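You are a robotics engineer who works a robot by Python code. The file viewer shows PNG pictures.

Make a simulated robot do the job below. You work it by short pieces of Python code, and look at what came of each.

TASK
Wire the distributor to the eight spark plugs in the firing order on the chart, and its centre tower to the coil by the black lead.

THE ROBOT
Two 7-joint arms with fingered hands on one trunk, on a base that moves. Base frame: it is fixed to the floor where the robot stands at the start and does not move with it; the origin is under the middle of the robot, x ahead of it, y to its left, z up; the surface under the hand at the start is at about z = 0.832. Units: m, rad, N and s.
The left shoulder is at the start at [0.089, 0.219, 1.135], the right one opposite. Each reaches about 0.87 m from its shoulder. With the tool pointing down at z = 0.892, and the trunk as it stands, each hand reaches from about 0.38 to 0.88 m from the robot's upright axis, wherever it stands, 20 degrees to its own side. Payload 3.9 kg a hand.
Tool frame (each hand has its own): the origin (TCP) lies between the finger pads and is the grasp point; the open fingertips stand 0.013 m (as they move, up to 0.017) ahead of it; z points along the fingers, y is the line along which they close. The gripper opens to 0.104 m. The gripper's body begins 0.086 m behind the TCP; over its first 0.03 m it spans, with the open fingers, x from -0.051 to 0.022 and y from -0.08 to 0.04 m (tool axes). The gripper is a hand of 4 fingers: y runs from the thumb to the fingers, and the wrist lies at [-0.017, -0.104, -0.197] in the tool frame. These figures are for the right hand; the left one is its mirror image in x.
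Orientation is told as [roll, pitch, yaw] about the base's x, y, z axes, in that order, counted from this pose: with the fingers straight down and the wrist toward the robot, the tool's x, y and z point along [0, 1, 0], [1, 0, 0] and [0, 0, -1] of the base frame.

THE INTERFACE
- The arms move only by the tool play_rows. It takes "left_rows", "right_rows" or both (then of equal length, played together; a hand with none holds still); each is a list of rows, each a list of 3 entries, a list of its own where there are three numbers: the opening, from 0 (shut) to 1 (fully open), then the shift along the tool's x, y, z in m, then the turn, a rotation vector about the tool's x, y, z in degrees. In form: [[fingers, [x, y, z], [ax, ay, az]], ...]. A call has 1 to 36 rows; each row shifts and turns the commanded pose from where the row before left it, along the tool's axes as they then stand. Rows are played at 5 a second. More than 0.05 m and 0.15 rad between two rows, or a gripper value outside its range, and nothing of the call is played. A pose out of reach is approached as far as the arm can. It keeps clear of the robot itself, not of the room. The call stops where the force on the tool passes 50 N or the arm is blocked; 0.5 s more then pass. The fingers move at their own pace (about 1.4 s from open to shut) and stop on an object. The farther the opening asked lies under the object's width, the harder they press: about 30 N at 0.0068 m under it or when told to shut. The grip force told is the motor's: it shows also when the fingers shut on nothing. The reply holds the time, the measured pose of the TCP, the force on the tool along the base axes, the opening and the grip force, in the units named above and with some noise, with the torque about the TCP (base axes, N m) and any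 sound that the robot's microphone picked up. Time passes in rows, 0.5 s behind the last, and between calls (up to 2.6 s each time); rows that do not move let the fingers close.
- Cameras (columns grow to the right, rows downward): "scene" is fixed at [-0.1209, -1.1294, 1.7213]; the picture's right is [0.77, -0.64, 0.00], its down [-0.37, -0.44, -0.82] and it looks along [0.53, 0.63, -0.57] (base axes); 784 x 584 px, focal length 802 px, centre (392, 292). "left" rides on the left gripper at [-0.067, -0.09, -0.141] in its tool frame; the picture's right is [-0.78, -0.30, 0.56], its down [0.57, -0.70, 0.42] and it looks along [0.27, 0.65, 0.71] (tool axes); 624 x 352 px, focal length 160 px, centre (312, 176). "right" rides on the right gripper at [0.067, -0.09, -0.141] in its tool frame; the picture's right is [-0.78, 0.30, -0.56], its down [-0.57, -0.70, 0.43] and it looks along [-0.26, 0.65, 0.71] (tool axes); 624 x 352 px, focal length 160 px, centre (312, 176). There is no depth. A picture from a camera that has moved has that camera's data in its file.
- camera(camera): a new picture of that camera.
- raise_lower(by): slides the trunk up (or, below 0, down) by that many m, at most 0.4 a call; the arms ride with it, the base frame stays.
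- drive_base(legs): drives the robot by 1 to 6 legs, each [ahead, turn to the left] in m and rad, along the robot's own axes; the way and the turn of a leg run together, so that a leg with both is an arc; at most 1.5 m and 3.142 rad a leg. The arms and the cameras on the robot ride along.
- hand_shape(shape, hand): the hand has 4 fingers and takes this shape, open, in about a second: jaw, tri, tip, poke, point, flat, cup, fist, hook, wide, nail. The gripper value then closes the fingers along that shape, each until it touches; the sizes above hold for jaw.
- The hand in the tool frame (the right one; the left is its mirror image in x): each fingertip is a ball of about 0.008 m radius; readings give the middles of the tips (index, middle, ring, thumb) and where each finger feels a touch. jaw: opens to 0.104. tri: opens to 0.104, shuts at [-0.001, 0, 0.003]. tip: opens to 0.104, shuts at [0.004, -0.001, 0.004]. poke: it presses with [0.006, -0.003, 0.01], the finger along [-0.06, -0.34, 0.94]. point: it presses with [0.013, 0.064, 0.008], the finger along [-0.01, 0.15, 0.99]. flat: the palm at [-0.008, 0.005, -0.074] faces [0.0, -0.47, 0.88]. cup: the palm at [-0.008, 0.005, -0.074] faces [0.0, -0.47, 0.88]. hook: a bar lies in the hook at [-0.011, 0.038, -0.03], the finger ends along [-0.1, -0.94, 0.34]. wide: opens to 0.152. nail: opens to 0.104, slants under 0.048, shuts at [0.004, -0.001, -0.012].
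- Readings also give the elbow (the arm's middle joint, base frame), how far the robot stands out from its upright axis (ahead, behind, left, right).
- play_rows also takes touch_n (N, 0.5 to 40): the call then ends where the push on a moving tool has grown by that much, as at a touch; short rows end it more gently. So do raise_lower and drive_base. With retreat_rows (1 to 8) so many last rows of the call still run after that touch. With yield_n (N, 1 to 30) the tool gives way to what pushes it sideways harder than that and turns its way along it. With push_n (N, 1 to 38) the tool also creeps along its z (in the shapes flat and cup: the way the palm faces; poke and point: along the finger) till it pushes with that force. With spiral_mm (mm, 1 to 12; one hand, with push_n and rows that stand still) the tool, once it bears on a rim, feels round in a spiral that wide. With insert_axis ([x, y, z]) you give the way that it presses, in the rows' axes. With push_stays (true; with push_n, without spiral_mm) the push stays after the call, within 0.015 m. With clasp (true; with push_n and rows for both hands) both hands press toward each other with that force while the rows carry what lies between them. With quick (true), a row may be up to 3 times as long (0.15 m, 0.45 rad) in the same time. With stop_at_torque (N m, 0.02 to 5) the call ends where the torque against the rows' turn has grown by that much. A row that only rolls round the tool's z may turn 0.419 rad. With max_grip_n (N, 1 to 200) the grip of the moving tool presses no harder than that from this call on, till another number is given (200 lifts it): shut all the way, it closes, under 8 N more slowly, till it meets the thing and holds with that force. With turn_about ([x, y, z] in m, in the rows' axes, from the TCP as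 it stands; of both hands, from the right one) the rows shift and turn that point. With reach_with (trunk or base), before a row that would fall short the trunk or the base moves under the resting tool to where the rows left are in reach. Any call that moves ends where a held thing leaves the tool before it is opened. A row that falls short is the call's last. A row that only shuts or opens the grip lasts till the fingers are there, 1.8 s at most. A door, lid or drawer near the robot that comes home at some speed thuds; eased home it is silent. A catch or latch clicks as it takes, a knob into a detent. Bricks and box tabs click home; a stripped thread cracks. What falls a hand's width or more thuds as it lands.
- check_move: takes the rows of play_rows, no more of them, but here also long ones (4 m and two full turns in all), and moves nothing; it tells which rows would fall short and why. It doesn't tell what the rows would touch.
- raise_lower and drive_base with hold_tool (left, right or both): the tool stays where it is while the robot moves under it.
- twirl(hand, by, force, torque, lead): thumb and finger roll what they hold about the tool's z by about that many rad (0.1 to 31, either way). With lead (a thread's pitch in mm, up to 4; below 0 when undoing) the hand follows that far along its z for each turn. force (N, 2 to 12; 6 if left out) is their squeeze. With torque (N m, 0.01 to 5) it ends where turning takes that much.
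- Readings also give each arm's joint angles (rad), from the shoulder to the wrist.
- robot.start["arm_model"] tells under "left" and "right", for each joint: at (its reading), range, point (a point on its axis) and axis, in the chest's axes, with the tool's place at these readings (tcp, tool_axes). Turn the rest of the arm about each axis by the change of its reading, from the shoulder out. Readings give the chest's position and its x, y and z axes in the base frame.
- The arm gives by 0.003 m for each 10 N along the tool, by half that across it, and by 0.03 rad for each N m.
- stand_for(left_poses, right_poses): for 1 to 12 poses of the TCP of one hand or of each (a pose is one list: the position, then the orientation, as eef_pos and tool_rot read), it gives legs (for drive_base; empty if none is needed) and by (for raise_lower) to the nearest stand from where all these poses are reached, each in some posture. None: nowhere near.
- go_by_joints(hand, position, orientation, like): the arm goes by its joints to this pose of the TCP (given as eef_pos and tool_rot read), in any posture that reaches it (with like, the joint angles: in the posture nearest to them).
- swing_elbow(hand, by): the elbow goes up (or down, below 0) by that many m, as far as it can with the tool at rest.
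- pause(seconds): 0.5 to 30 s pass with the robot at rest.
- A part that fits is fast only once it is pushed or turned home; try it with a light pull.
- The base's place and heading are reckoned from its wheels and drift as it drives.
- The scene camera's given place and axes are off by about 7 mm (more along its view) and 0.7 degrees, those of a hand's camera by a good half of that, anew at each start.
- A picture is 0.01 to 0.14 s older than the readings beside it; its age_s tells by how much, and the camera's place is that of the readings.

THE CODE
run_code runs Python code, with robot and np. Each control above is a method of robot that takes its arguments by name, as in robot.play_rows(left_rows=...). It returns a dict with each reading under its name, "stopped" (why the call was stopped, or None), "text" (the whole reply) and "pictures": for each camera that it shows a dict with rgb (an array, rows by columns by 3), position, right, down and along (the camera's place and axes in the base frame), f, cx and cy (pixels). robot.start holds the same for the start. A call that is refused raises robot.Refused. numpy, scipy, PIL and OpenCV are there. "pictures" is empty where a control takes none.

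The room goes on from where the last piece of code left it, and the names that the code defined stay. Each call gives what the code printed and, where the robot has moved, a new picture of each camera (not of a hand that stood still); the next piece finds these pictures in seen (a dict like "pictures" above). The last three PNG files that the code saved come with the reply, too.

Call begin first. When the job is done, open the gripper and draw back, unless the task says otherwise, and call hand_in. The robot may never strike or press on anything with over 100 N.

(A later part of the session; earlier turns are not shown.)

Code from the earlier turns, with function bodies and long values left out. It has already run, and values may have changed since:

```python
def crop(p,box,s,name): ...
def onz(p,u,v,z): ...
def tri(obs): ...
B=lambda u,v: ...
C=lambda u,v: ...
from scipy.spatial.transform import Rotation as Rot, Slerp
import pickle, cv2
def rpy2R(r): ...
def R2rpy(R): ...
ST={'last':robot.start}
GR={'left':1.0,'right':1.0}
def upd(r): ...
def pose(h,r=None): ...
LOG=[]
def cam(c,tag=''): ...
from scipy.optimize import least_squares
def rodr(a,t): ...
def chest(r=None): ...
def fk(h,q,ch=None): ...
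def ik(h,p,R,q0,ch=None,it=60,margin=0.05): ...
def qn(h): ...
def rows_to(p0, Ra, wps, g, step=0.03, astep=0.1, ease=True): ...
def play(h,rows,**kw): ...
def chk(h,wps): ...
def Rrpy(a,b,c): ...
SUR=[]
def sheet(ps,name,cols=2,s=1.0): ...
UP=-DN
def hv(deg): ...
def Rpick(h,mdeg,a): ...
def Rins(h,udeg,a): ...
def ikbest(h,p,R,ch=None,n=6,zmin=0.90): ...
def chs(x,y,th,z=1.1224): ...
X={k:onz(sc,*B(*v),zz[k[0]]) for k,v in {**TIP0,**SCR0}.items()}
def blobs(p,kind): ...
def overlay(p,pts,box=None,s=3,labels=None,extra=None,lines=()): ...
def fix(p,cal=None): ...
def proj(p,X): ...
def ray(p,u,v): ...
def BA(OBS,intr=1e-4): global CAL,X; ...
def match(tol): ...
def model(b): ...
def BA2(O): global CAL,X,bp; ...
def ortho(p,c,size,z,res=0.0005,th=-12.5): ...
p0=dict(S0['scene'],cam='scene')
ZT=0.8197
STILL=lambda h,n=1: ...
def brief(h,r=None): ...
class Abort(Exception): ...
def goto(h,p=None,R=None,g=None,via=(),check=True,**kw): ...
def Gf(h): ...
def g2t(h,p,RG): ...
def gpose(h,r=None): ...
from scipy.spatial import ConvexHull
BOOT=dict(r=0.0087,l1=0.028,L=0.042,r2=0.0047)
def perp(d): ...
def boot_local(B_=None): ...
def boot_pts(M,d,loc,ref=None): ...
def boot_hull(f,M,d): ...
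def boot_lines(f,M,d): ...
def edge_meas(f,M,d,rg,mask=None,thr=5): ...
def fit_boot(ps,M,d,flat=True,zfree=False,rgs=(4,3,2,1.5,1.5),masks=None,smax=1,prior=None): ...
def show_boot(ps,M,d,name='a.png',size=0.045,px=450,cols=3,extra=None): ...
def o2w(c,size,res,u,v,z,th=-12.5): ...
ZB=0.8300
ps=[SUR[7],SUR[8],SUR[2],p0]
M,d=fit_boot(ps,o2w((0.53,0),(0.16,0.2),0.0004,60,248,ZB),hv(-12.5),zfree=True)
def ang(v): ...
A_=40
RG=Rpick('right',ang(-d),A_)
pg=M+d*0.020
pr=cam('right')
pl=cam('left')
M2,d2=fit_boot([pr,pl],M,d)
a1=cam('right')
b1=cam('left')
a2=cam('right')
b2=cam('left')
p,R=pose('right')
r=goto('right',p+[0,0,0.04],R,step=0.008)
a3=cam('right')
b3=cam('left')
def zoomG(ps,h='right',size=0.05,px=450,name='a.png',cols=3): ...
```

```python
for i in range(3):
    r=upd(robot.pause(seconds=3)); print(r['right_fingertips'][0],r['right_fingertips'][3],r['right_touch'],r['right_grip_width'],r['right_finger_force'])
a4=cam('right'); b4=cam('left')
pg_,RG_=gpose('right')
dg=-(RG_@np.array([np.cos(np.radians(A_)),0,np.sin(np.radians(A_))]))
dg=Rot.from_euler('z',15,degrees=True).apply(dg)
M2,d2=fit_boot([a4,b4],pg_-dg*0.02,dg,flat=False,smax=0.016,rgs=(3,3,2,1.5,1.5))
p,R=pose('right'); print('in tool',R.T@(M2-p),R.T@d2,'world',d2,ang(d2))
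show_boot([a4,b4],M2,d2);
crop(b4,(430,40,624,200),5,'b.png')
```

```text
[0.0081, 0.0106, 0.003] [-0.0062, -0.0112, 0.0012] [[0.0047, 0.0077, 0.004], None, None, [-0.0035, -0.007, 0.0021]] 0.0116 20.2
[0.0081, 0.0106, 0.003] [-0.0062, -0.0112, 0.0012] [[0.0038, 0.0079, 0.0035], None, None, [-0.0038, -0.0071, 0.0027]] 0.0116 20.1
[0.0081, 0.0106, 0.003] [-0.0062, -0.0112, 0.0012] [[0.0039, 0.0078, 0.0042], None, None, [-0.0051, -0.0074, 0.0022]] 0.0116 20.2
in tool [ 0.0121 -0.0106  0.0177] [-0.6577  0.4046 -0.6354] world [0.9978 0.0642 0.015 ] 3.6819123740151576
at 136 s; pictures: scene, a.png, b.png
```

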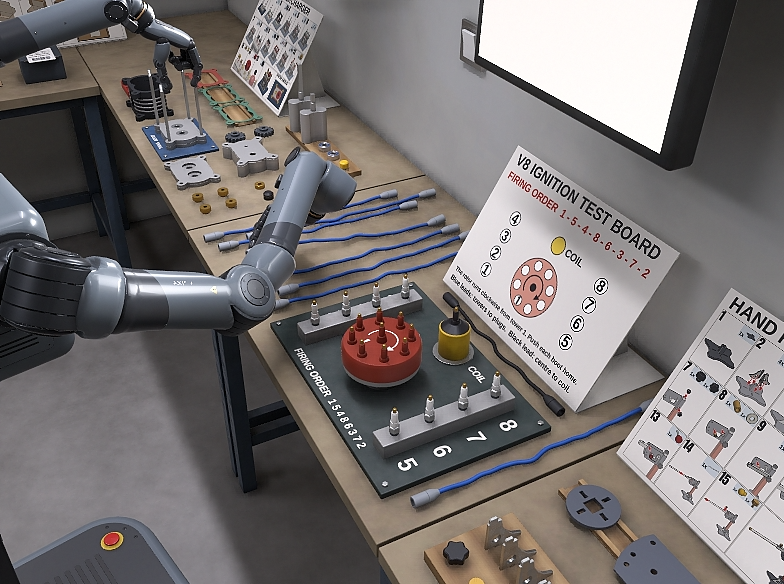

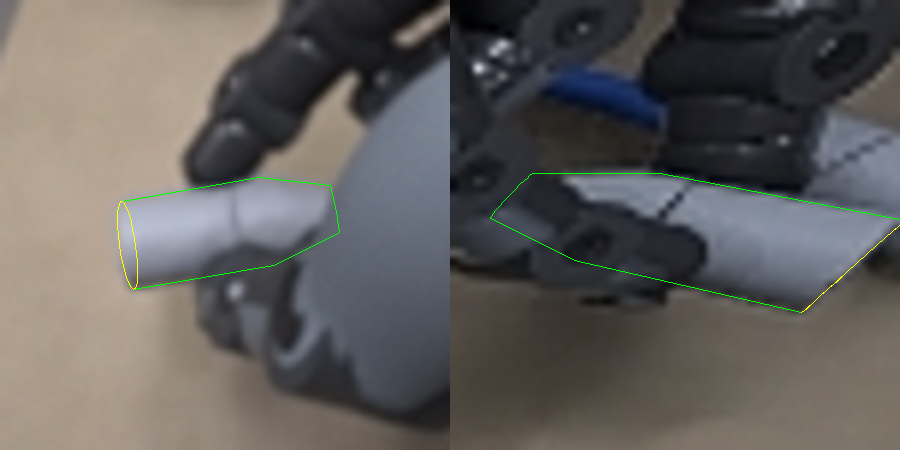

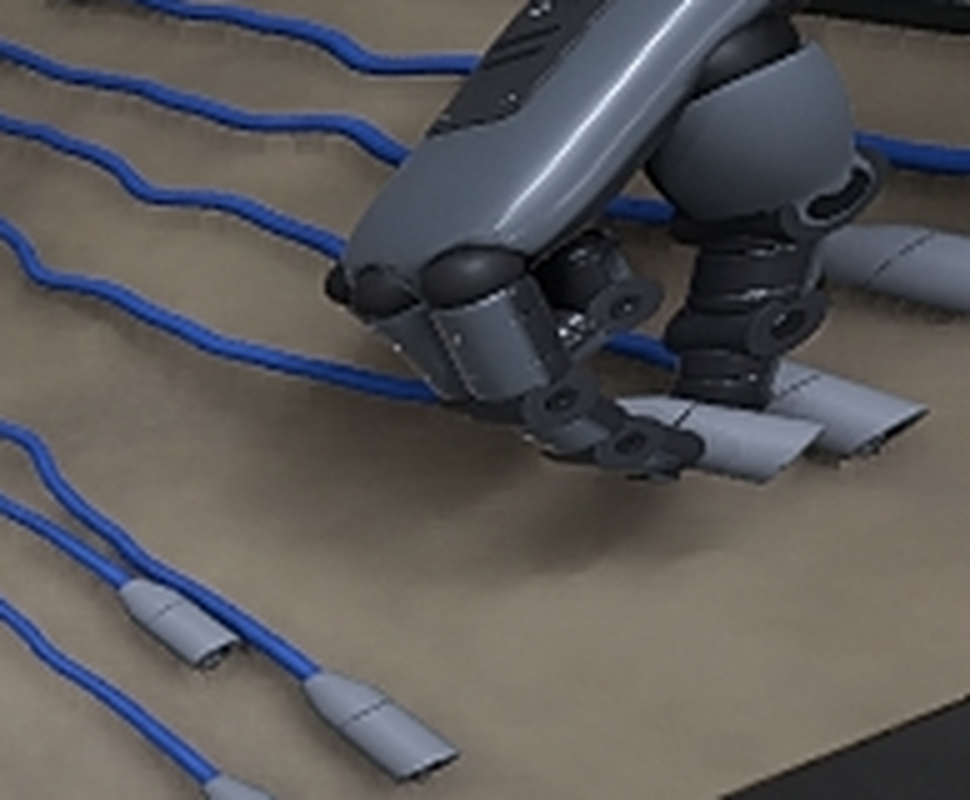

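```python
HB={}  # boot in hand: (mouth, axis toward cable) in tool frame
p,R=pose('right'); HB['right']=(R.T@(M2-p),R.T@d2)
def Rboot(h,udeg,axis=UP):
    Mt,dt=HB[h]; b=np.array([0,0,-1.]); b=b-dt*(b@dt); b/=np.linalg.norm(b)
    u=hv(udeg); u=u-axis*(u@axis); u/=np.linalg.norm(u)
    return np.c_[axis,u,np.cross(axis,u)]@np.c_[dt,b,np.cross(dt,b)].T
def bpose(h,mouth,udeg,axis=UP):
    R=Rboot(h,udeg,axis); return np.array(mouth)-R@HB[h][0],R
def boot_now(h,pp=None):
    p,R=pp or pose(h); return p+R@HB[h][0],R@HB[h][1]
for u in (120,150,180,210):
    for tgt in ([0.6,0.0,1.0],X['P4']+[0,0,0.01],X['T3']+[0,0,0.01]):
        pp,RR=bpose('right',tgt,u); q,e,mg,pts=ik('right',pp,RR,qn('right')); print(u,tgt,round(e,3),round(mg,2),'elb',pts[3],'wr',pts[5],pts[6])
```

```text
120 [0.6, 0.0, 1.0] 0.0 0.26 elb [ 0.3553 -0.2007  1.2668] wr [0.4272 0.1092 1.1172] [0.4741 0.0844 1.1026]
120 [ 0.6867 -0.2265  0.9164] 0.0 0.56 elb [ 0.2828 -0.3694  0.9799] wr [ 0.5139 -0.1173  1.0335] [ 0.5608 -0.1421  1.019 ]
120 [ 0.5586 -0.3067  0.9467] 0.0 0.26 elb [ 0.1685 -0.4503  0.9712] wr [ 0.3857 -0.1975  1.0638] [ 0.4327 -0.2222  1.0493]
150 [0.6, 0.0, 1.0] 0.0 0.49 elb [ 0.3259 -0.3091  0.996 ] wr [0.3957 0.0081 1.1171] [0.4488 0.0101 1.1026]
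150 [ 0.6867 -0.2265  0.9164] 0.0 0.62 elb [ 0.207  -0.4109  0.9476] wr [ 0.4824 -0.2184  1.0335] [ 0.5355 -0.2164  1.019 ]
150 [ 0.5586 -0.3067  0.9467] 0.0 0.14 elb [ 0.066  -0.4177  0.9099] wr [ 0.3543 -0.2985  1.0638] [ 0.4074 -0.2965  1.0493]
180 [0.6, 0.0, 1.0] 0.0 0.33 elb [ 0.267  -0.365   0.9575] wr [ 0.419  -0.0951  1.1171] [ 0.4639 -0.0668  1.1026]
180 [ 0.6867 -0.2265  0.9164] 0.0 0.59 elb [ 0.1814 -0.4357  0.9593] wr [ 0.5057 -0.3216  1.0334] [ 0.5507 -0.2933  1.019 ]
180 [ 0.5586 -0.3067  0.9467] 0.0 0.21 elb [ 0.0458 -0.4611  0.9603] wr [ 0.3776 -0.4017  1.0638] [ 0.4225 -0.3735  1.0493]
210 [0.6, 0.0, 1.0] 0.0 0.41 elb [ 0.2534 -0.373   0.9505] wr [ 0.4908 -0.1729  1.117 ] [ 0.5156 -0.1259  1.1026]
210 [ 0.6867 -0.2265  0.9164] 0.0 0.8 elb [ 0.2361 -0.3853  0.9456] wr [ 0.5774 -0.3993  1.0335] [ 0.6023 -0.3524  1.019 ]
210 [ 0.5586 -0.3067  0.9467] 0.0 0.6 elb [ 0.1258 -0.4327  0.9318] wr [ 0.4493 -0.4795  1.0638] [ 0.4742 -0.4326  1.0493]
at 136 s; pictures: none, as the robot has not moved
```

```python
upd(robot.raise_lower(by=0.10))
pp,RR=bpose('right',[0.60,0.02,0.97],180)
goto('right',pp,RR,astep=0.07)
r=ST['last']; print(r['right_fingertips'],r['right_elbow'])
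a5=cam('right'); b5=cam('left'); c5=cam('scene')
M2,d2=fit_boot([a5,b5],*boot_now('right'),flat=False,smax=0.016,rgs=(3,3,2,1.5,1.5))
p,R=pose('right'); print('in tool',R.T@(M2-p),R.T@d2,'world',d2)
show_boot([a5,b5,c5],M2,d2);
```

```text
right p=[0.5962, 0.0225, 0.9934] rpy=[-46.6 -23.6  68.6] F=[-0.01, 0.15, -0.27] w=0.0056 gf=19.8 q=[0.38, 0.48, -0.83, 1.97, -0.17, -0.71, 0.04] STOP:stopped in row 26 (right hand): the held thing left the tool; the commanded pose is now the measured one {'heard': 'thud'}
[[0.0064, -0.0001, -0.0002], [-0.0107, -0.002, -0.0579], [-0.03, -0.0047, -0.0638], [-0.0044, -0.0024, -0.0009]] [0.2056, -0.3315, 0.9896]
in tool [ 0.004  -0.0453  0.0337] [ 0.1113  0.8484 -0.5175] world [-0.1775  0.7864  0.5916]
at 144 s; pictures: scene, right, left, a.png
```

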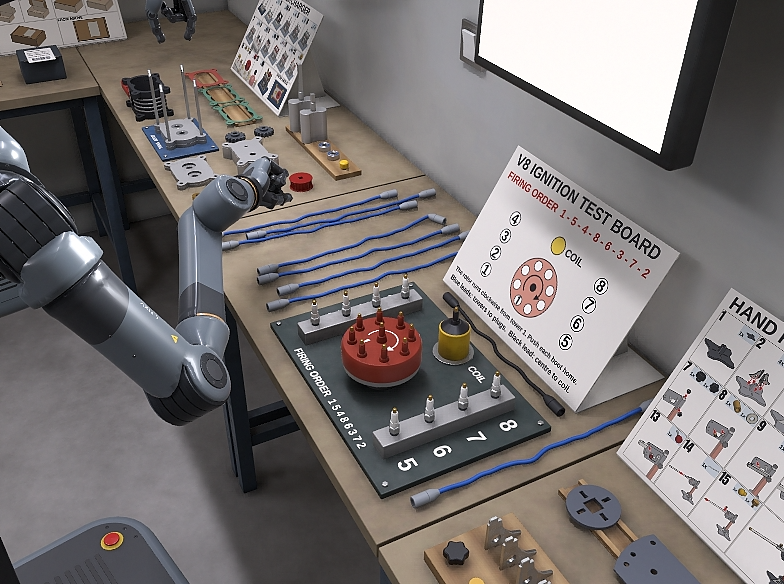

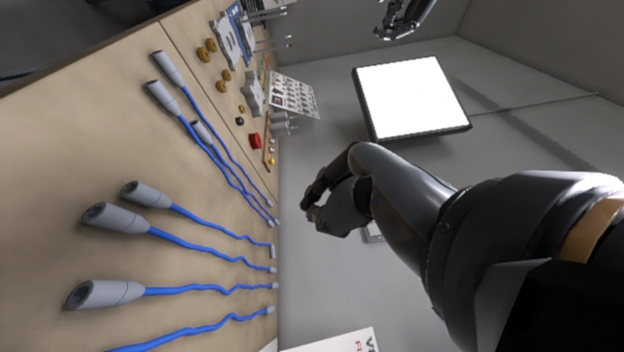

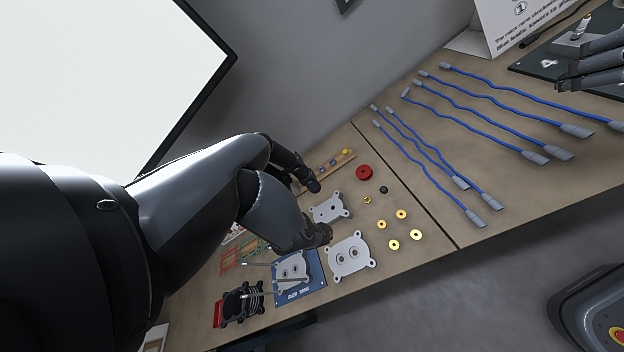

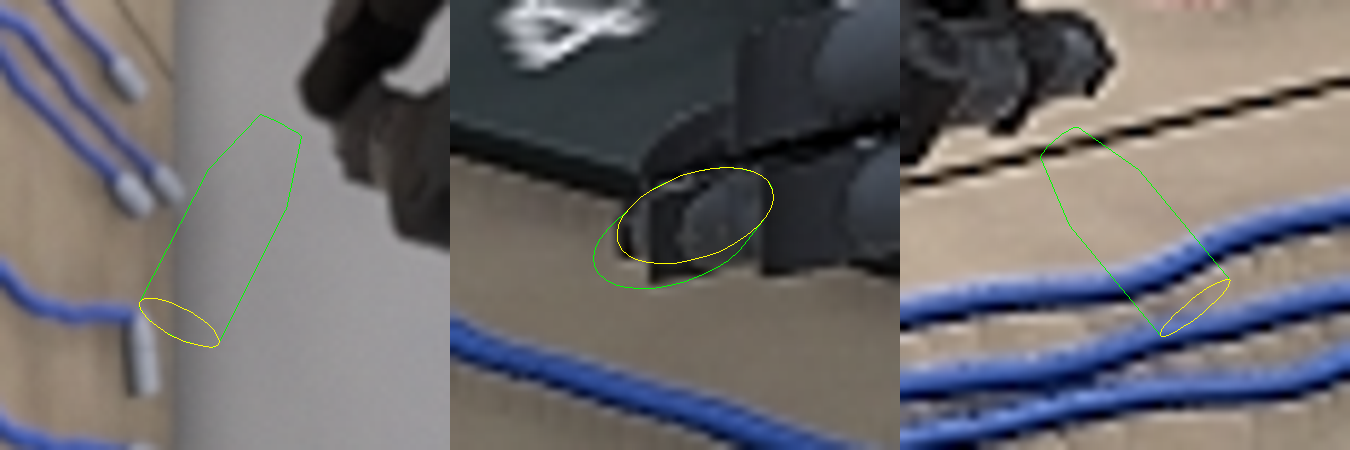

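```python
crop(c5,(230,195,480,315),6,'a.png')
sheet([ortho(p,(0.76,0.02),(0.6,0.3),0.826,0.0007) for p in (p0,c5,b5,SUR[7])],'b.png',4)
```

```text
at 144 s; pictures: a.png, b.png
```

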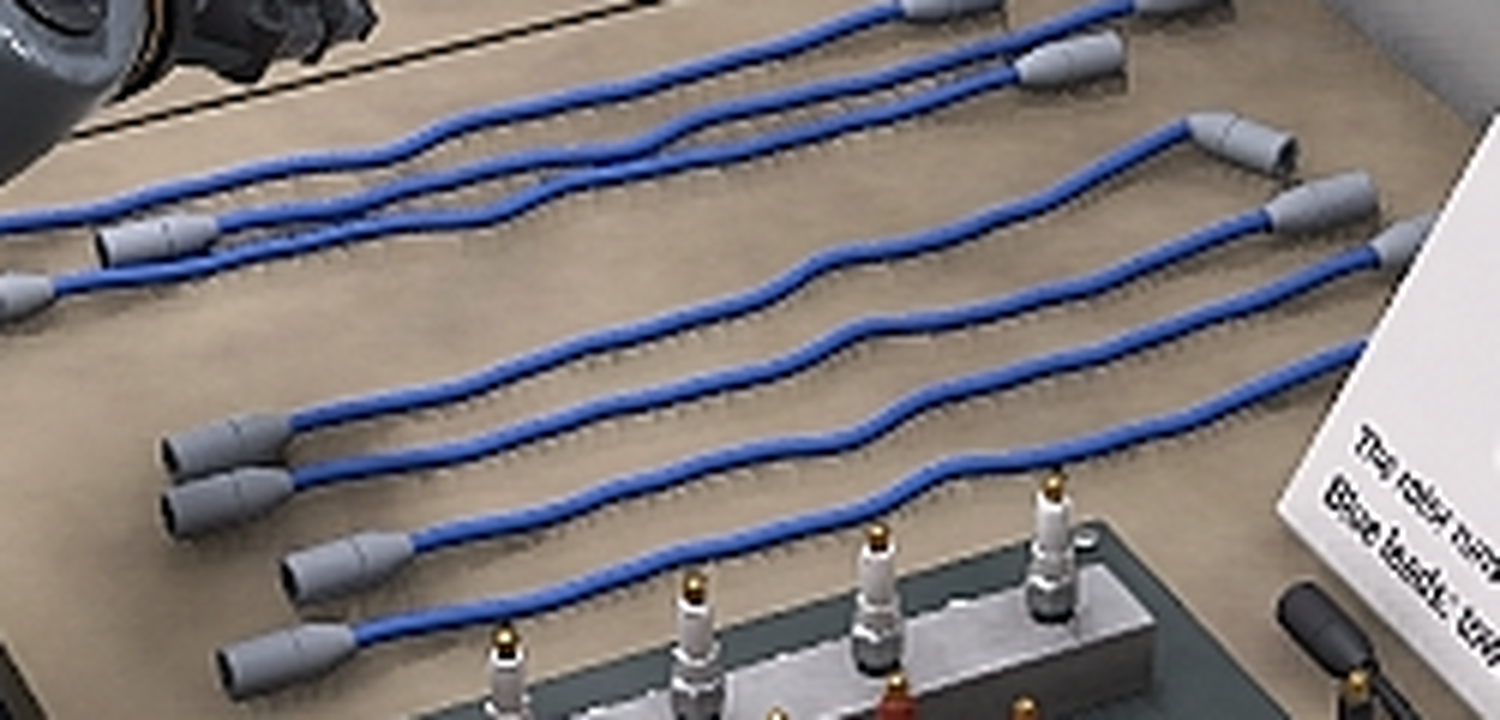

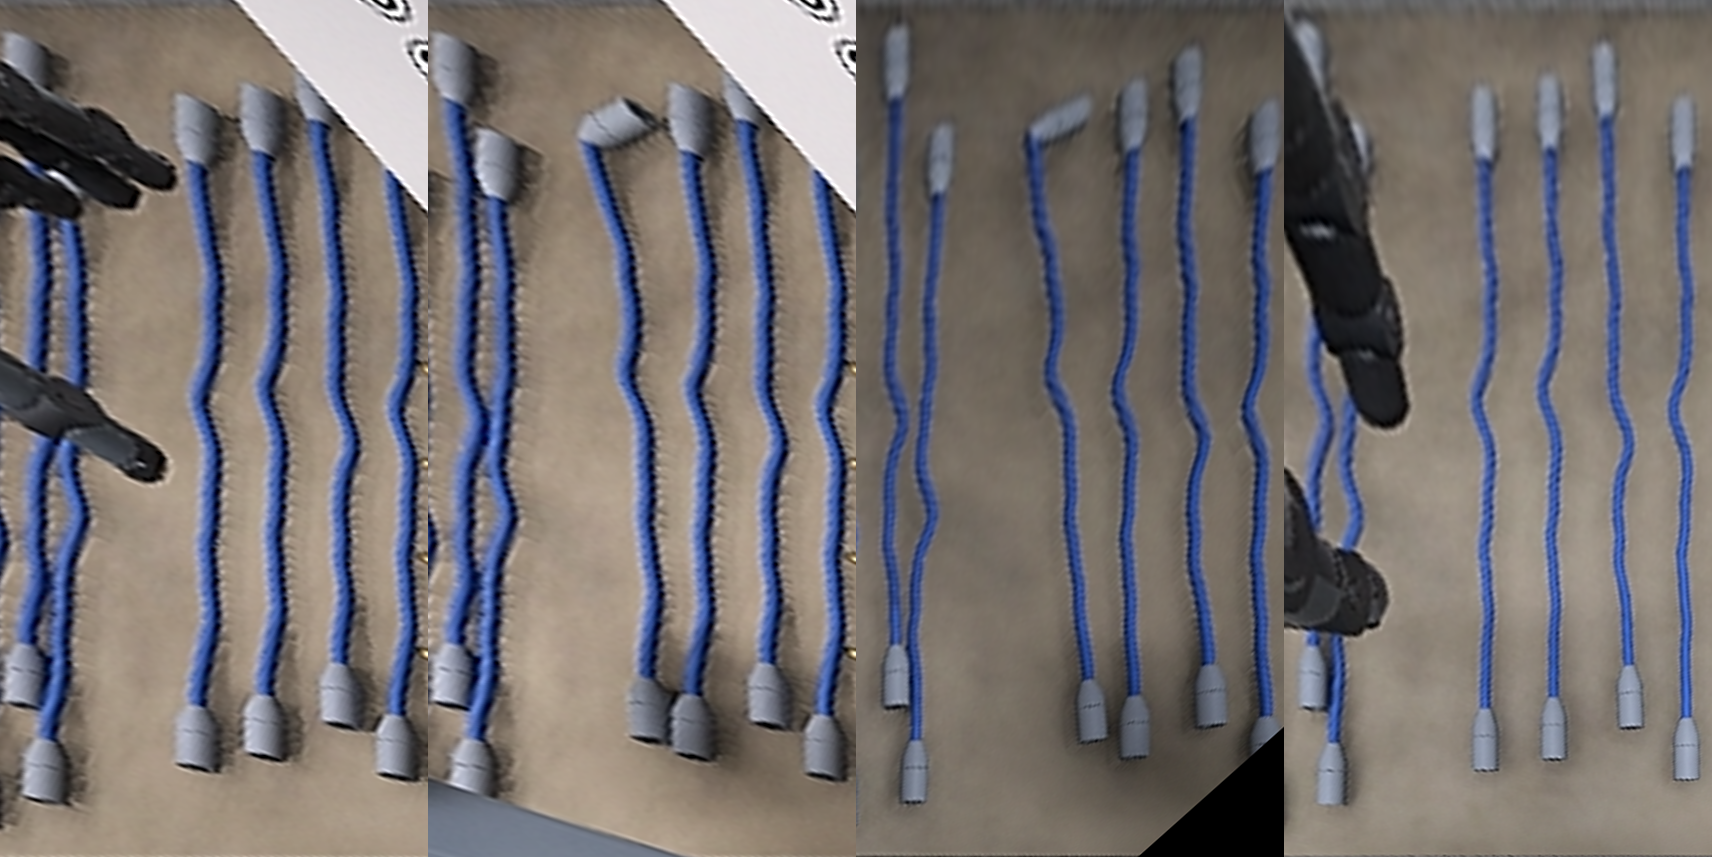

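```python
def cam_in_tool(h):
    p=[q for q in LOG if q['cam']==h][-1]; f=fix(p); pp,RR=p[h+'_pose']
    return RR.T@(f['position']-pp),RR.T@np.c_[f['right'],f['down'],f['along']]
CT={h:cam_in_tool(h) for h in ('left','right')}; print(CT)
def look_pose(h,tgt,az,el,dist,px=None,n=24,zmin=0.93):
    # camera at azimuth/elevation from target; best roll by joint margin and nearness
    px=px or ((445,176) if h=='left' else (179,176))
    c,Q=CT[h]; v=Q@np.array([(px[0]-312)/160.5,(px[1]-176)/160.5,1]); v/=np.linalg.norm(v)
    w=-(hv(az)*np.cos(np.radians(el))+UP*np.sin(np.radians(el))); cp=np.array(tgt)-w*dist
    Rb=Rot.align_vectors([w],[v])[0].as_matrix(); out=[]; Rn=pose(h)[1]
    for t in np.linspace(0,2*np.pi,n,endpoint=False):
        R=rodr(w,t)@Rb; p=cp-R@c; da=np.linalg.norm(Rot.from_matrix(Rn.T@R).as_rotvec())
        if da>2.0: continue
        q,e,mg,pts=ik(h,p,R,qn(h),it=30)
        if e<0.002 and min(pts[3:,2].min()-0.04,p[2])>zmin: out.append((min(mg,0.4)-0.2*da,p,R,q))
    if not out: raise Abort('no look pose')
    out.sort(key=lambda o:-o[0]); return out[0][1:3]
GR['right']=0.3; goto('right',np.array([0.56,-0.12,1.10]),Rrpy(0,0,50))
pp,RR=look_pose('left',[0.58,0.05,0.87],85,35,0.36); print(pp,np.degrees(R2rpy(RR)))
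goto('left',pp,RR)
a=cam('right'); b=cam('left'); c=cam('scene')
M,d=fit_boot([a,b],o2w((0.76,0.02),(0.6,0.3),0.0007,1093-856,740,ZB),hv(-8),zfree=True); print(M,ang(d))
show_boot([a,b,c],M,d);
```

```text
{'left': (array([-0.0645, -0.0849, -0.1392]), array([[-0.771 ,  0.5796,  0.264 ],
       [-0.3018, -0.6974,  0.65  ],
       [ 0.5609,  0.4215,  0.7126]])), 'right': (array([ 0.0676, -0.0957, -0.1493]), array([[-0.7766, -0.5726, -0.2626],
       [ 0.2994, -0.7023,  0.6459],
       [-0.5543,  0.423 ,  0.7168]]))}
right p=[0.5608, -0.1216, 1.101] rpy=[ 0.1 -0.1 50.2] F=[-0.15, -0.29, -0.61] w=0.0317 gf=0.0 q=[0.73, 0.78, -0.33, 2.05, 1.19, -1.56, 0.09] 
[0.6784 0.2746 0.9328] [-32.9828  -5.0924 -31.0951]
left p=[0.6778, 0.2732, 0.9322] rpy=[-33.1  -5.3 -30.8] F=[0.08, -0.11, -0.35] w=0.035 gf=0.2 q=[0.88, 0.88, -0.65, 0.94, 1.98, -1.14, -0.48] 
[0.5418 0.0565 0.8317] -11.345584722140067
at 150 s; pictures: scene, right, left, a.png
```

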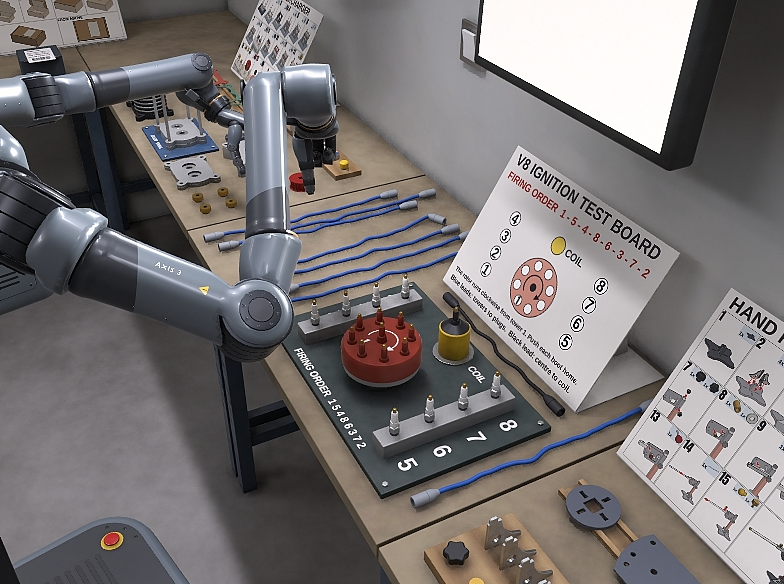

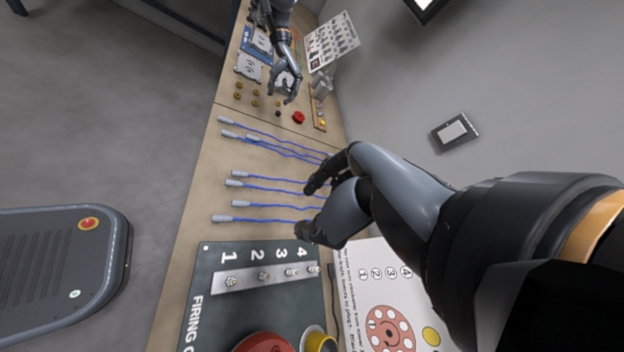

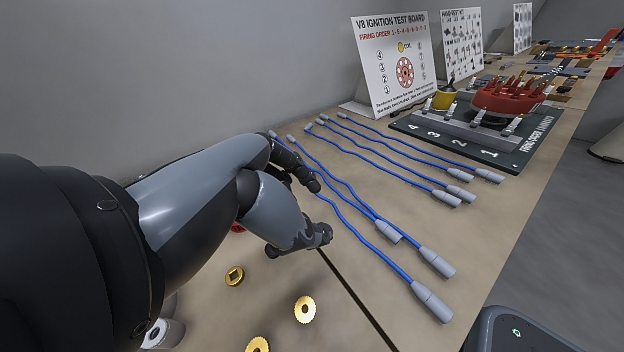

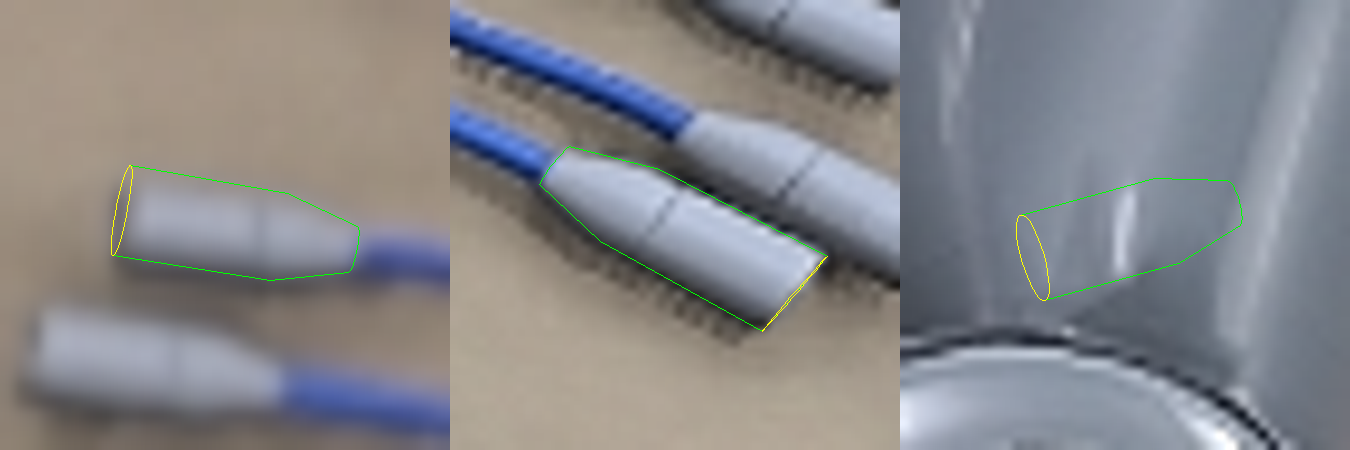

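```python
RG=Rpick('right',ang(-d),0); pg=M+d*0.056; pg[2]=ZT+0.0105
goto('right',*g2t('right',pg+[0,0,0.10],RG),g=0.16,quiet=True)
goto('right',*g2t('right',pg+[0,0,0.018],RG),exact=True,step=0.015)
r=goto('right',*g2t('right',pg+[0,0,-0.006],RG),step=0.002,touch_n=3)
print('pinch',gpose('right')[0]-[0,0,ZT],r['right_fingertips'])
PA=[cam('right')]; PB=[cam('left')]
GR['right']=0.0
r=play('right',STILL('right',4),max_grip_n=12); brief('right'); print(r['right_fingertips'])
for dz in (0.02,0.02,0.02):
    p,R=pose('right'); r=goto('right',p+[0,0,dz],R,step=0.005); print(r['right_fingertips'])
    PA.append(cam('right')); PB.append(cam('left'))
zoomG(PA+PB,cols=4,size=0.07,px=400);
```

```text
right p=[0.6014, 0.0442, 0.8529] rpy=[ 0.1  0.  65. ] F=[0.29, -0.29, 0.6] w=0.0145 gf=0.0 q=[0.75, 0.36, -0.82, 1.44, 0.95, -1.05, -0.26] 
right p=[0.6009, 0.044, 0.8331] rpy=[ 0.1  0.  65. ] F=[0.4, 0.0, 0.1] w=0.0159 gf=0.0 q=[0.74, 0.34, -0.83, 1.4, 0.94, -1.01, -0.29] STOP:stopped in row 13 (right hand): the force on the tool changed by as much as was asked; the commanded pose now  {'right_touch': [[0.013, 0.0156, 0.0121], None, None, None]}
pinch [0.5969 0.045  0.0099] [[0.0078, 0.0158, 0.0033], [-0.0111, -0.0032, -0.0456], [-0.031, -0.0069, -0.0535], [0.0002, -0.0164, 0.0026]]
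right p=[0.6013, 0.0437, 0.8345] rpy=[ 0.1  0.  65. ] F=[0.27, 0.16, 1.66] w=0.0002 gf=11.7 q=[0.74, 0.34, -0.83, 1.4, 0.94, -1.01, -0.29] {'right_touch': [None, None, None, [0.0039, -0.0148, 0.0144]]}
[[0.0075, 0.0078, 0.0051], [-0.0112, -0.0031, -0.0473], [-0.0299, -0.0061, -0.0554], [0.0007, -0.011, 0.004]]
right p=[0.6009, 0.043, 0.853] rpy=[ 0.1  0.  65. ] F=[-0.01, -0.34, -0.32] w=0.0002 gf=12.1 q=[0.74, 0.36, -0.82, 1.45, 0.94, -1.05, -0.26] 
[[0.0076, 0.006, 0.0051], [-0.0121, -0.0023, -0.0571], [-0.0304, -0.0051, -0.0641], [0.0007, -0.011, 0.004]]
right p=[0.6002, 0.0454, 0.8731] rpy=[ 0.1  0.  65. ] F=[-0.26, -0.37, -0.51] w=0.0002 gf=11.7 q=[0.76, 0.37, -0.8, 1.48, 0.95, -1.09, -0.24] 
[[0.0076, 0.006, 0.0051], [-0.0121, -0.0023, -0.0571], [-0.0304, -0.0051, -0.0641], [0.0007, -0.011, 0.004]]
right p=[0.5998, 0.045, 0.8926] rpy=[ 0.1  0.  65. ] F=[-0.24, 0.2, -0.16] w=0.0002 gf=12.5 q=[0.78, 0.39, -0.78, 1.52, 0.96, -1.13, -0.21] 
[[0.0076, 0.006, 0.0051], [-0.0121, -0.0023, -0.0571], [-0.0304, -0.0051, -0.0641], [0.0007, -0.011, 0.004]]
at 165 s; pictures: scene, right, a.png
```

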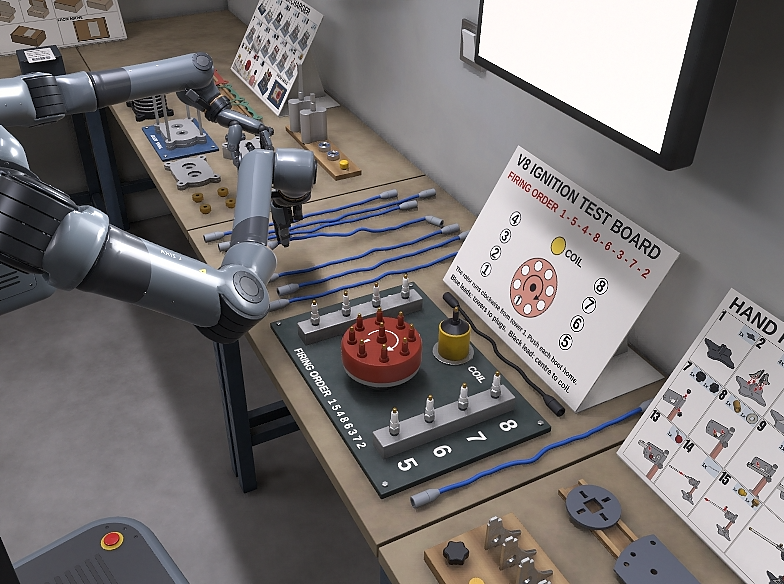

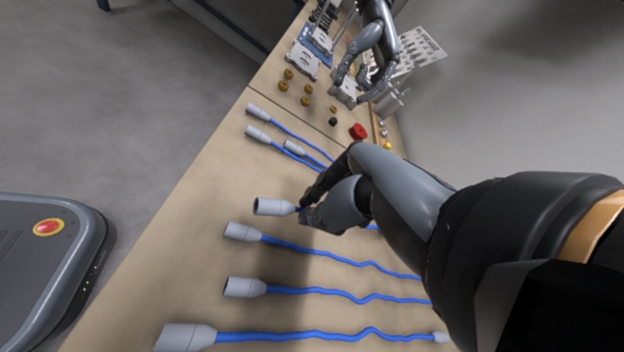

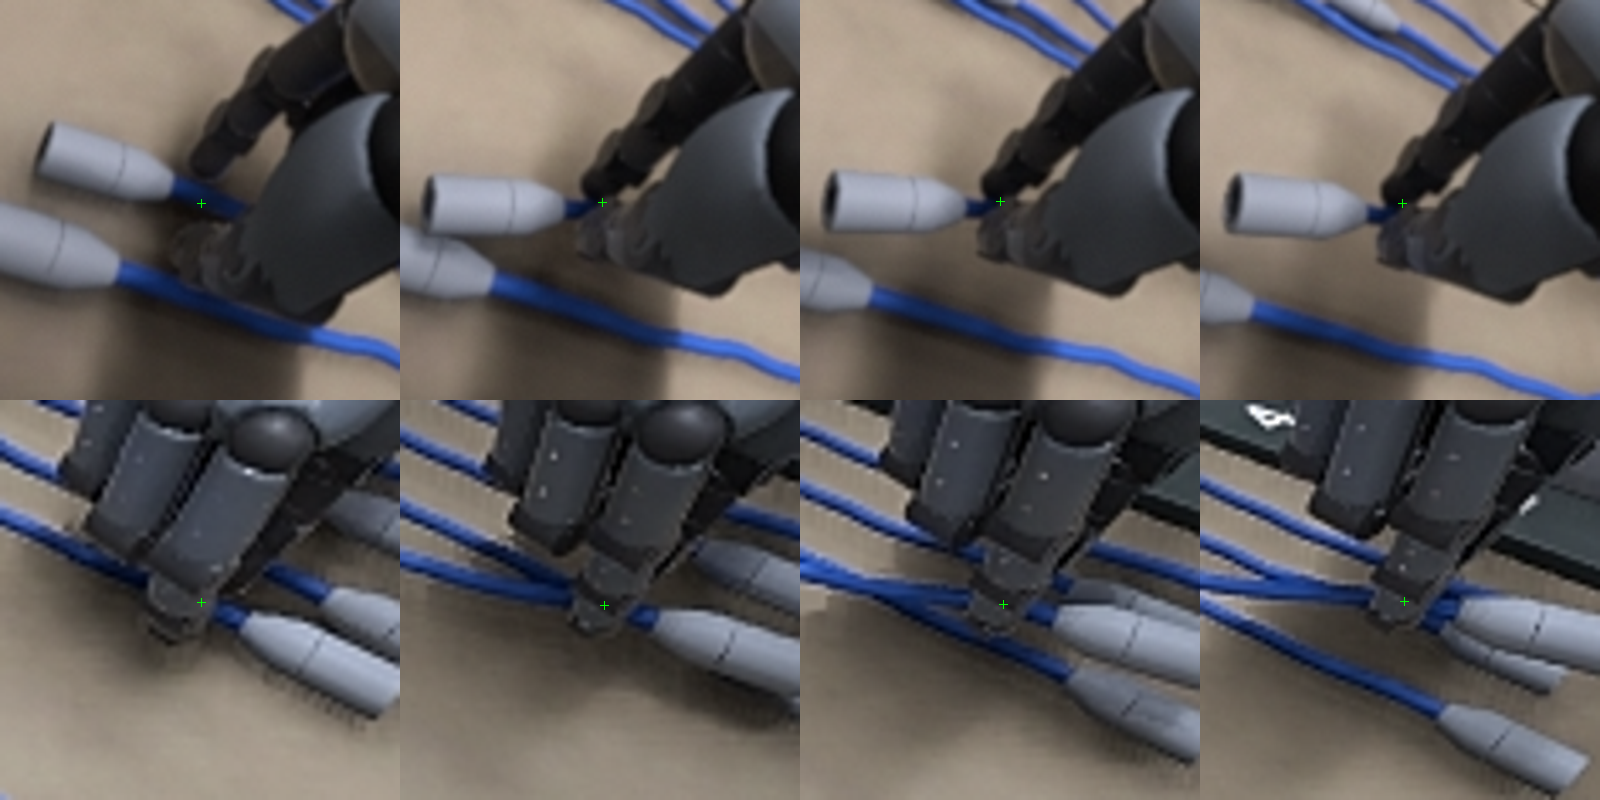

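```python
pg0,_=gpose('right'); md=ang(-d)
def upright(p,size=None):
    # rotate picture so world up is up (about image centre of interest)
    return p
def view(p,c,size=0.1,px=450,pts=None,lines3=()):
    # virtual upright pinhole view aimed at c
    f=fix(p); w=np.array(c)-f['position']; D=np.linalg.norm(w); w/=D
    rt=np.cross(w,UP) if abs(w[2])<0.985 else np.cross(w,hv(-12.5)); rt/=np.linalg.norm(rt); dn=np.cross(w,rt); F=px/2*D/size
    vv,uu=np.mgrid[0:px,0:px]; P=f['position']+w+((uu+0.5-px/2)/F)[...,None]*rt+((vv+0.5-px/2)/F)[...,None]*dn
    uv=proj(f,P)-0.5; uv[((P-f['position'])@f['along'])<0.05]=-10
    rgb=cv2.remap(p['rgb'],uv[...,0].astype(np.float32),uv[...,1].astype(np.float32),cv2.INTER_CUBIC)
    return dict(position=f['position'],right=rt,down=dn,along=w,f=F,cx=px/2,cy=px/2,rgb=rgb)
ims=[];ims2=[]
for i,t in enumerate((0,25,50,70)):
    RG=Rpick('right',md,-t)
    r=goto('right',*g2t('right',pg0+[-0.012*i,0.01*i,0.012*i],RG),astep=0.06)
    a=cam('right'); b=cam('left'); c_=gpose('right')[0]
    ims.append(view(b,c_+[0.05,0,0],0.14)); ims2.append(view(a,c_,0.08))
    if r['stopped']: break
sheet(ims+ims2,'a.png',len(ims))
```

```text
right p=[0.6011, 0.0441, 0.8932] rpy=[-0.4  0.2 64.8] F=[-0.21, -0.13, 0.01] w=0.0002 gf=12.1 q=[0.78, 0.39, -0.79, 1.52, 0.95, -1.13, -0.21] 
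right p=[0.5858, 0.0555, 0.9058] rpy=[-24.3  -5.4  66.4] F=[0.4, 0.46, 0.02] w=0.0002 gf=11.9 q=[0.62, 0.43, -0.93, 1.78, 0.38, -0.99, -0.06] 
right p=[0.5717, 0.0659, 0.9195] rpy=[-49.2 -10.7  69.9] F=[-0.01, -0.04, -0.38] w=0.0002 gf=12.3 q=[0.44, 0.38, -1.03, 1.8, -0.32, -0.83, 0.05] 
right p=[0.5573, 0.0765, 0.9299] rpy=[-69.4 -12.8  73.9] F=[-0.08, 0.42, -0.18] w=0.0002 gf=11.6 q=[0.31, 0.33, -1.04, 1.68, -0.96, -0.68, 0.26]
at 174 s; pictures: scene, right, a.png
```

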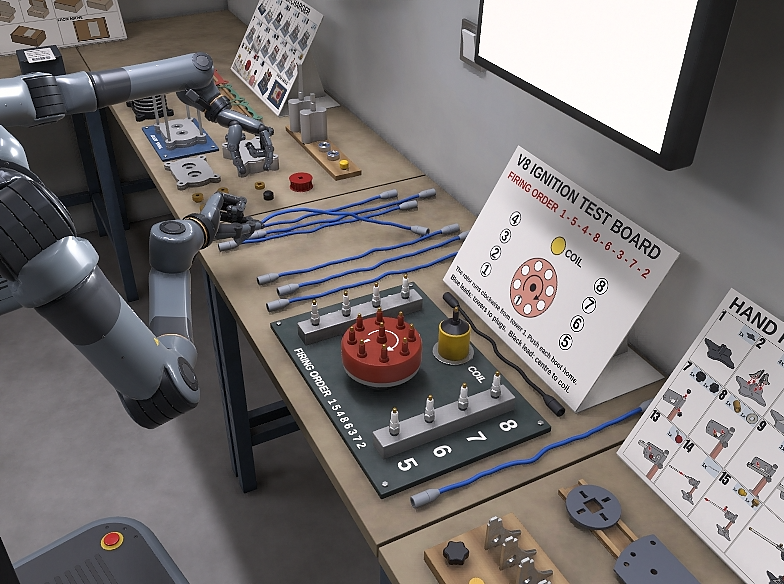

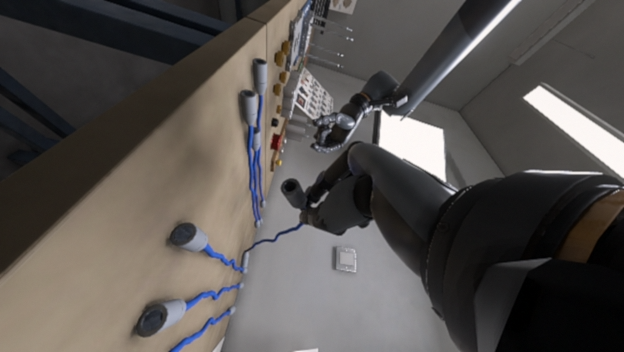

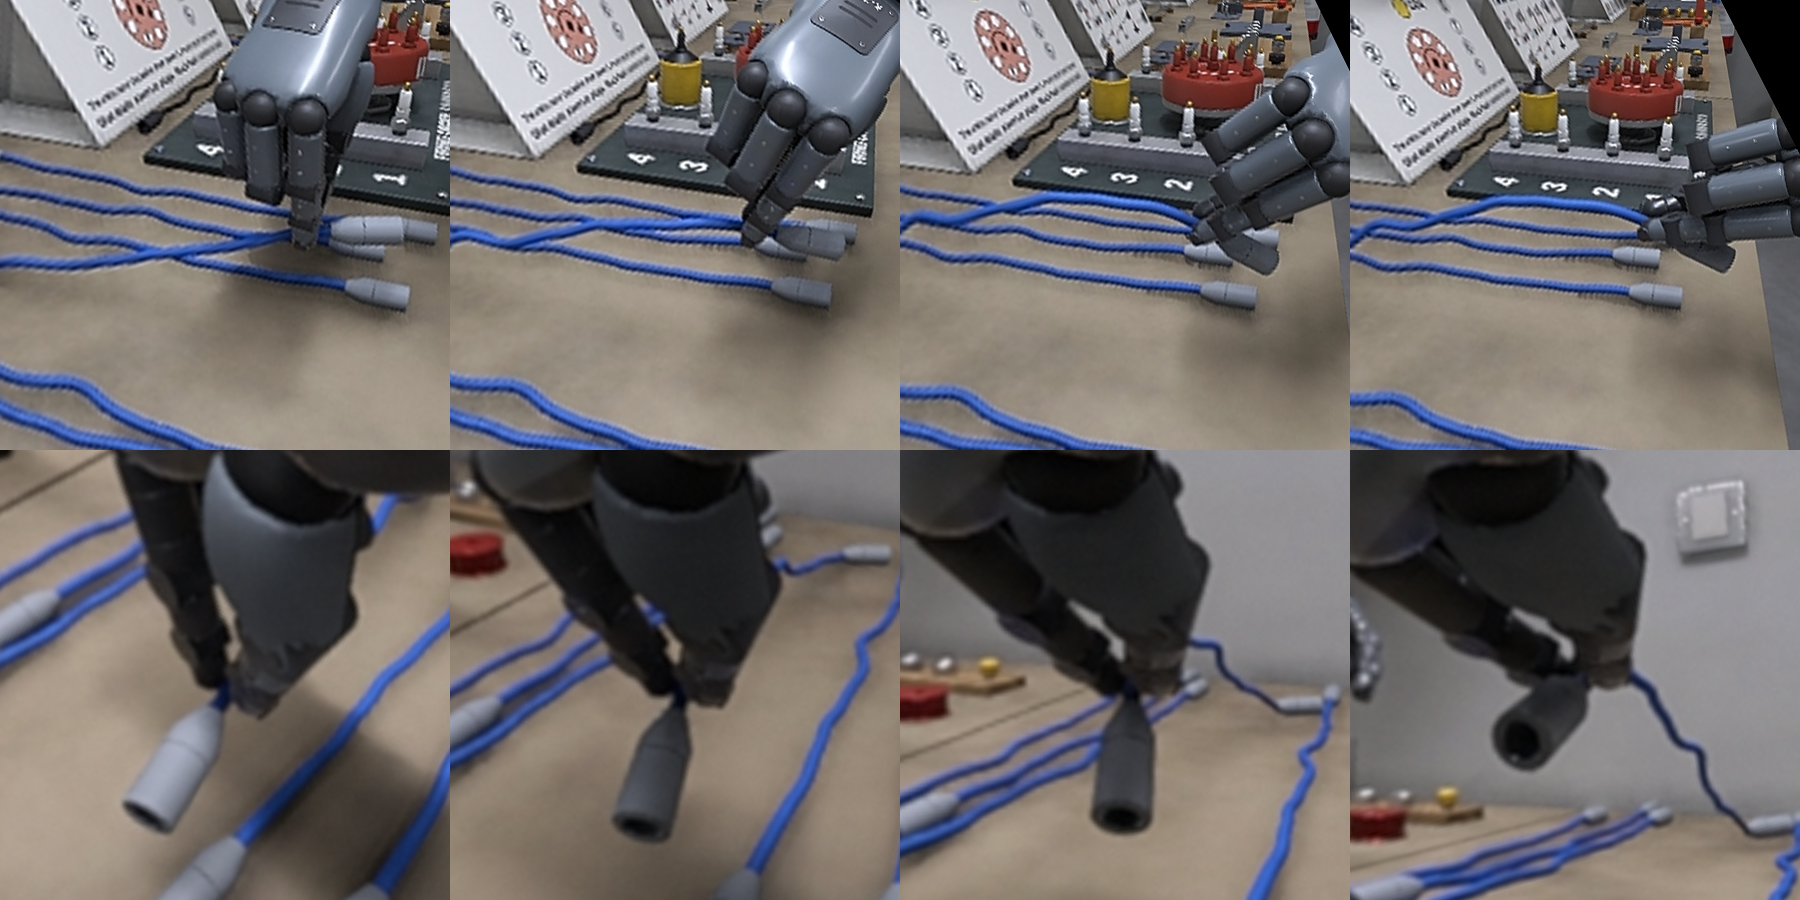

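```python
c=cam('scene'); crop(c,(230,170,480,290),6,'a.png'); crop(b,(250,90,520,260),5,'b.png')
```

```text
at 174 s; pictures: a.png, b.png
```

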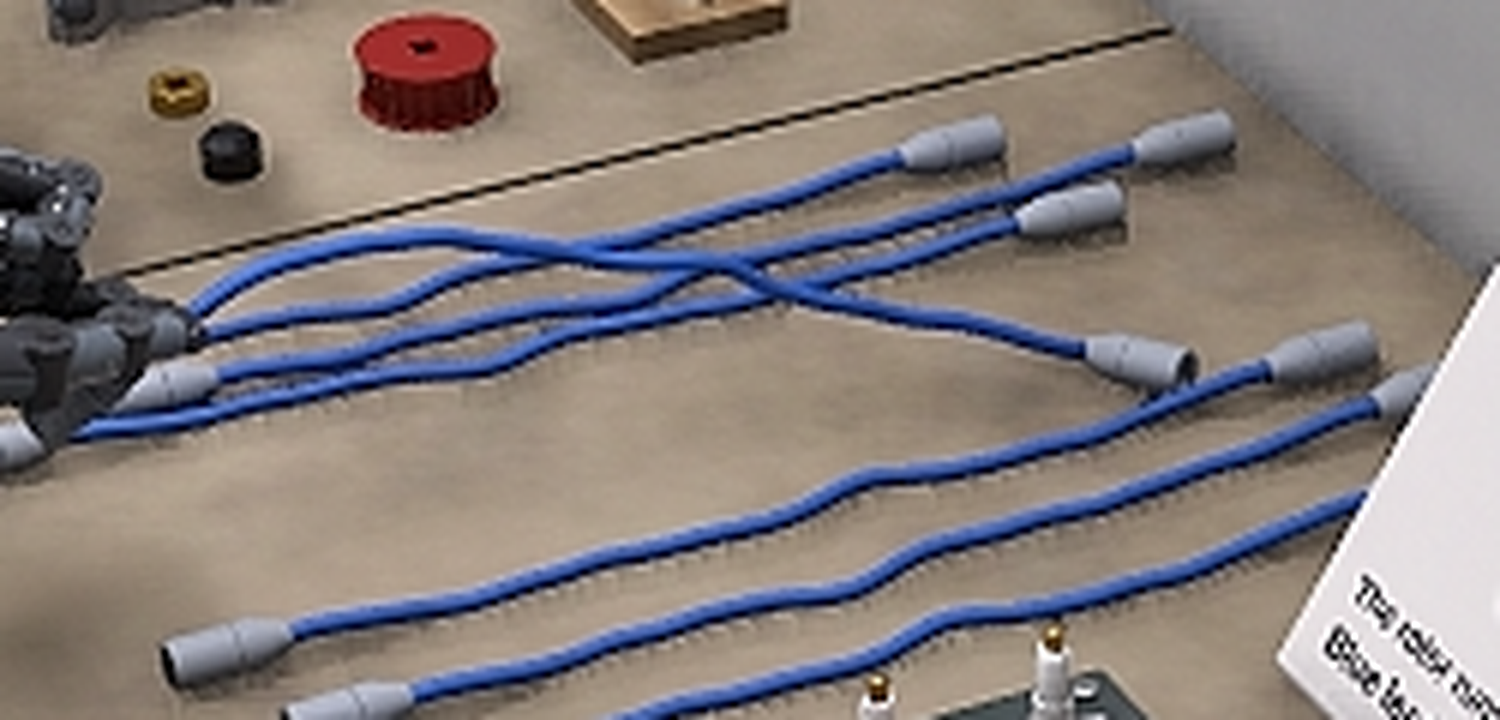

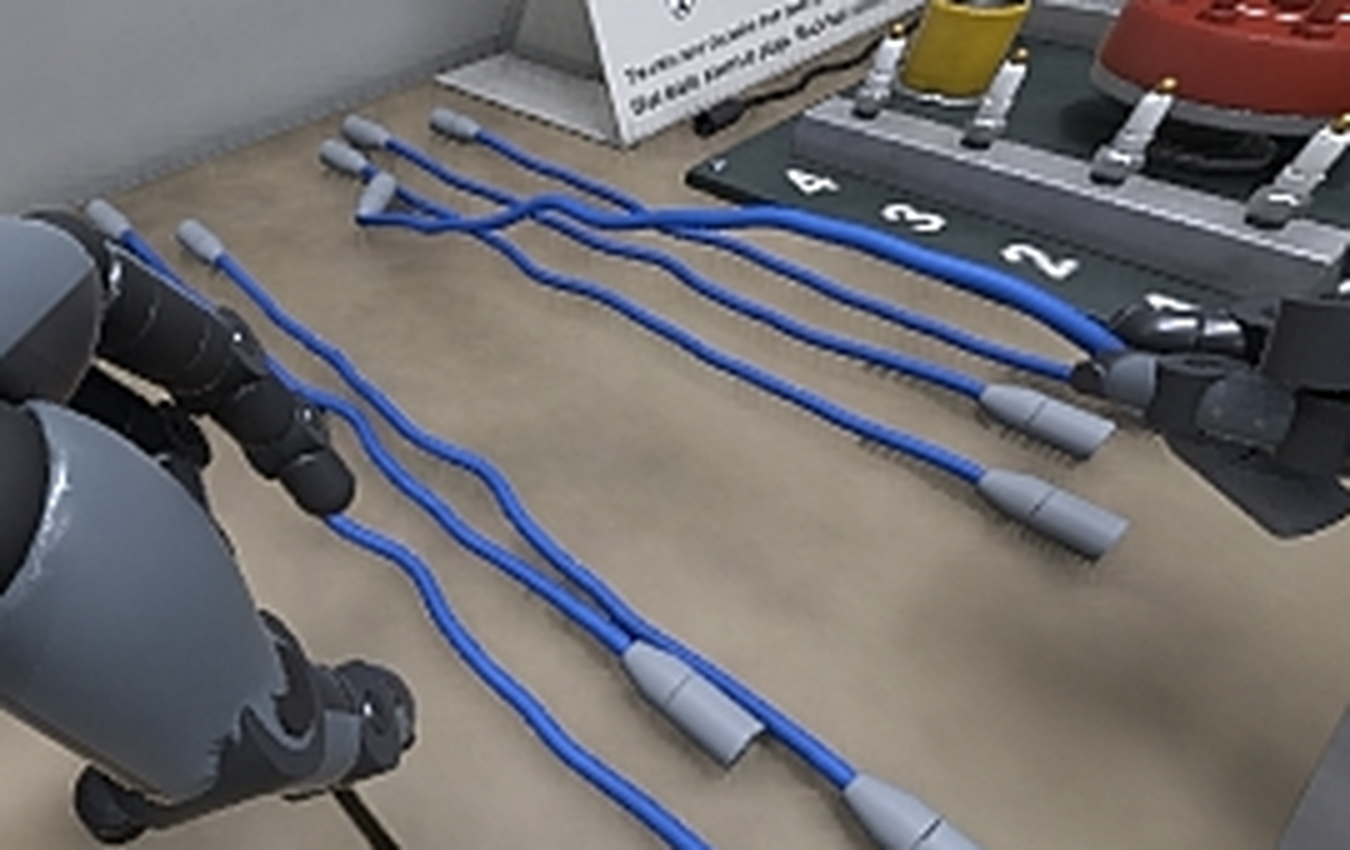

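```python
pp,RR=pose('left'); goto('left',pp+[-0.08,0.06,0.12],RR,quiet=True)
ims=[];ims2=[]
for pg,t in (([0.56,0.06,1.00],40),([0.58,0.06,1.08],20),([0.62,0.06,1.15],10)):
    r=goto('right',*g2t('right',pg,Rpick('right',md,-t)),astep=0.06,step=0.012)
    b=cam('left'); c=cam('scene')
    ims.append(view(b,[0.72,0.03,0.95],0.28,550)); ims2.append(view(c,[0.72,0.03,0.95],0.28,550))
    if r['stopped']: break
sheet(ims+ims2,'a.png',len(ims))
```

```text
right p=[0.5607, 0.0585, 1.0046] rpy=[-39.5  -9.   68.1] F=[0.07, -0.08, -0.43] w=0.0002 gf=12.1 q=[0.54, 0.37, -0.88, 2.02, 0.07, -1.15, -0.12] 
right p=[0.5827, 0.0584, 1.0852] rpy=[-19.3  -4.4  65.8] F=[0.19, -0.44, -0.34] w=0.0002 gf=11.7 q=[0.83, 0.28, -0.6, 1.89, 0.61, -1.49, -0.14] 
right p=[0.6228, 0.0596, 1.1549] rpy=[-10.   -2.5  65.5] F=[-0.43, 0.1, -0.28] w=0.0002 gf=12.4 q=[1.09, 0.23, -0.44, 1.6, 0.85, -1.6, -0.18]
at 184 s; pictures: scene, right, left, a.png
```

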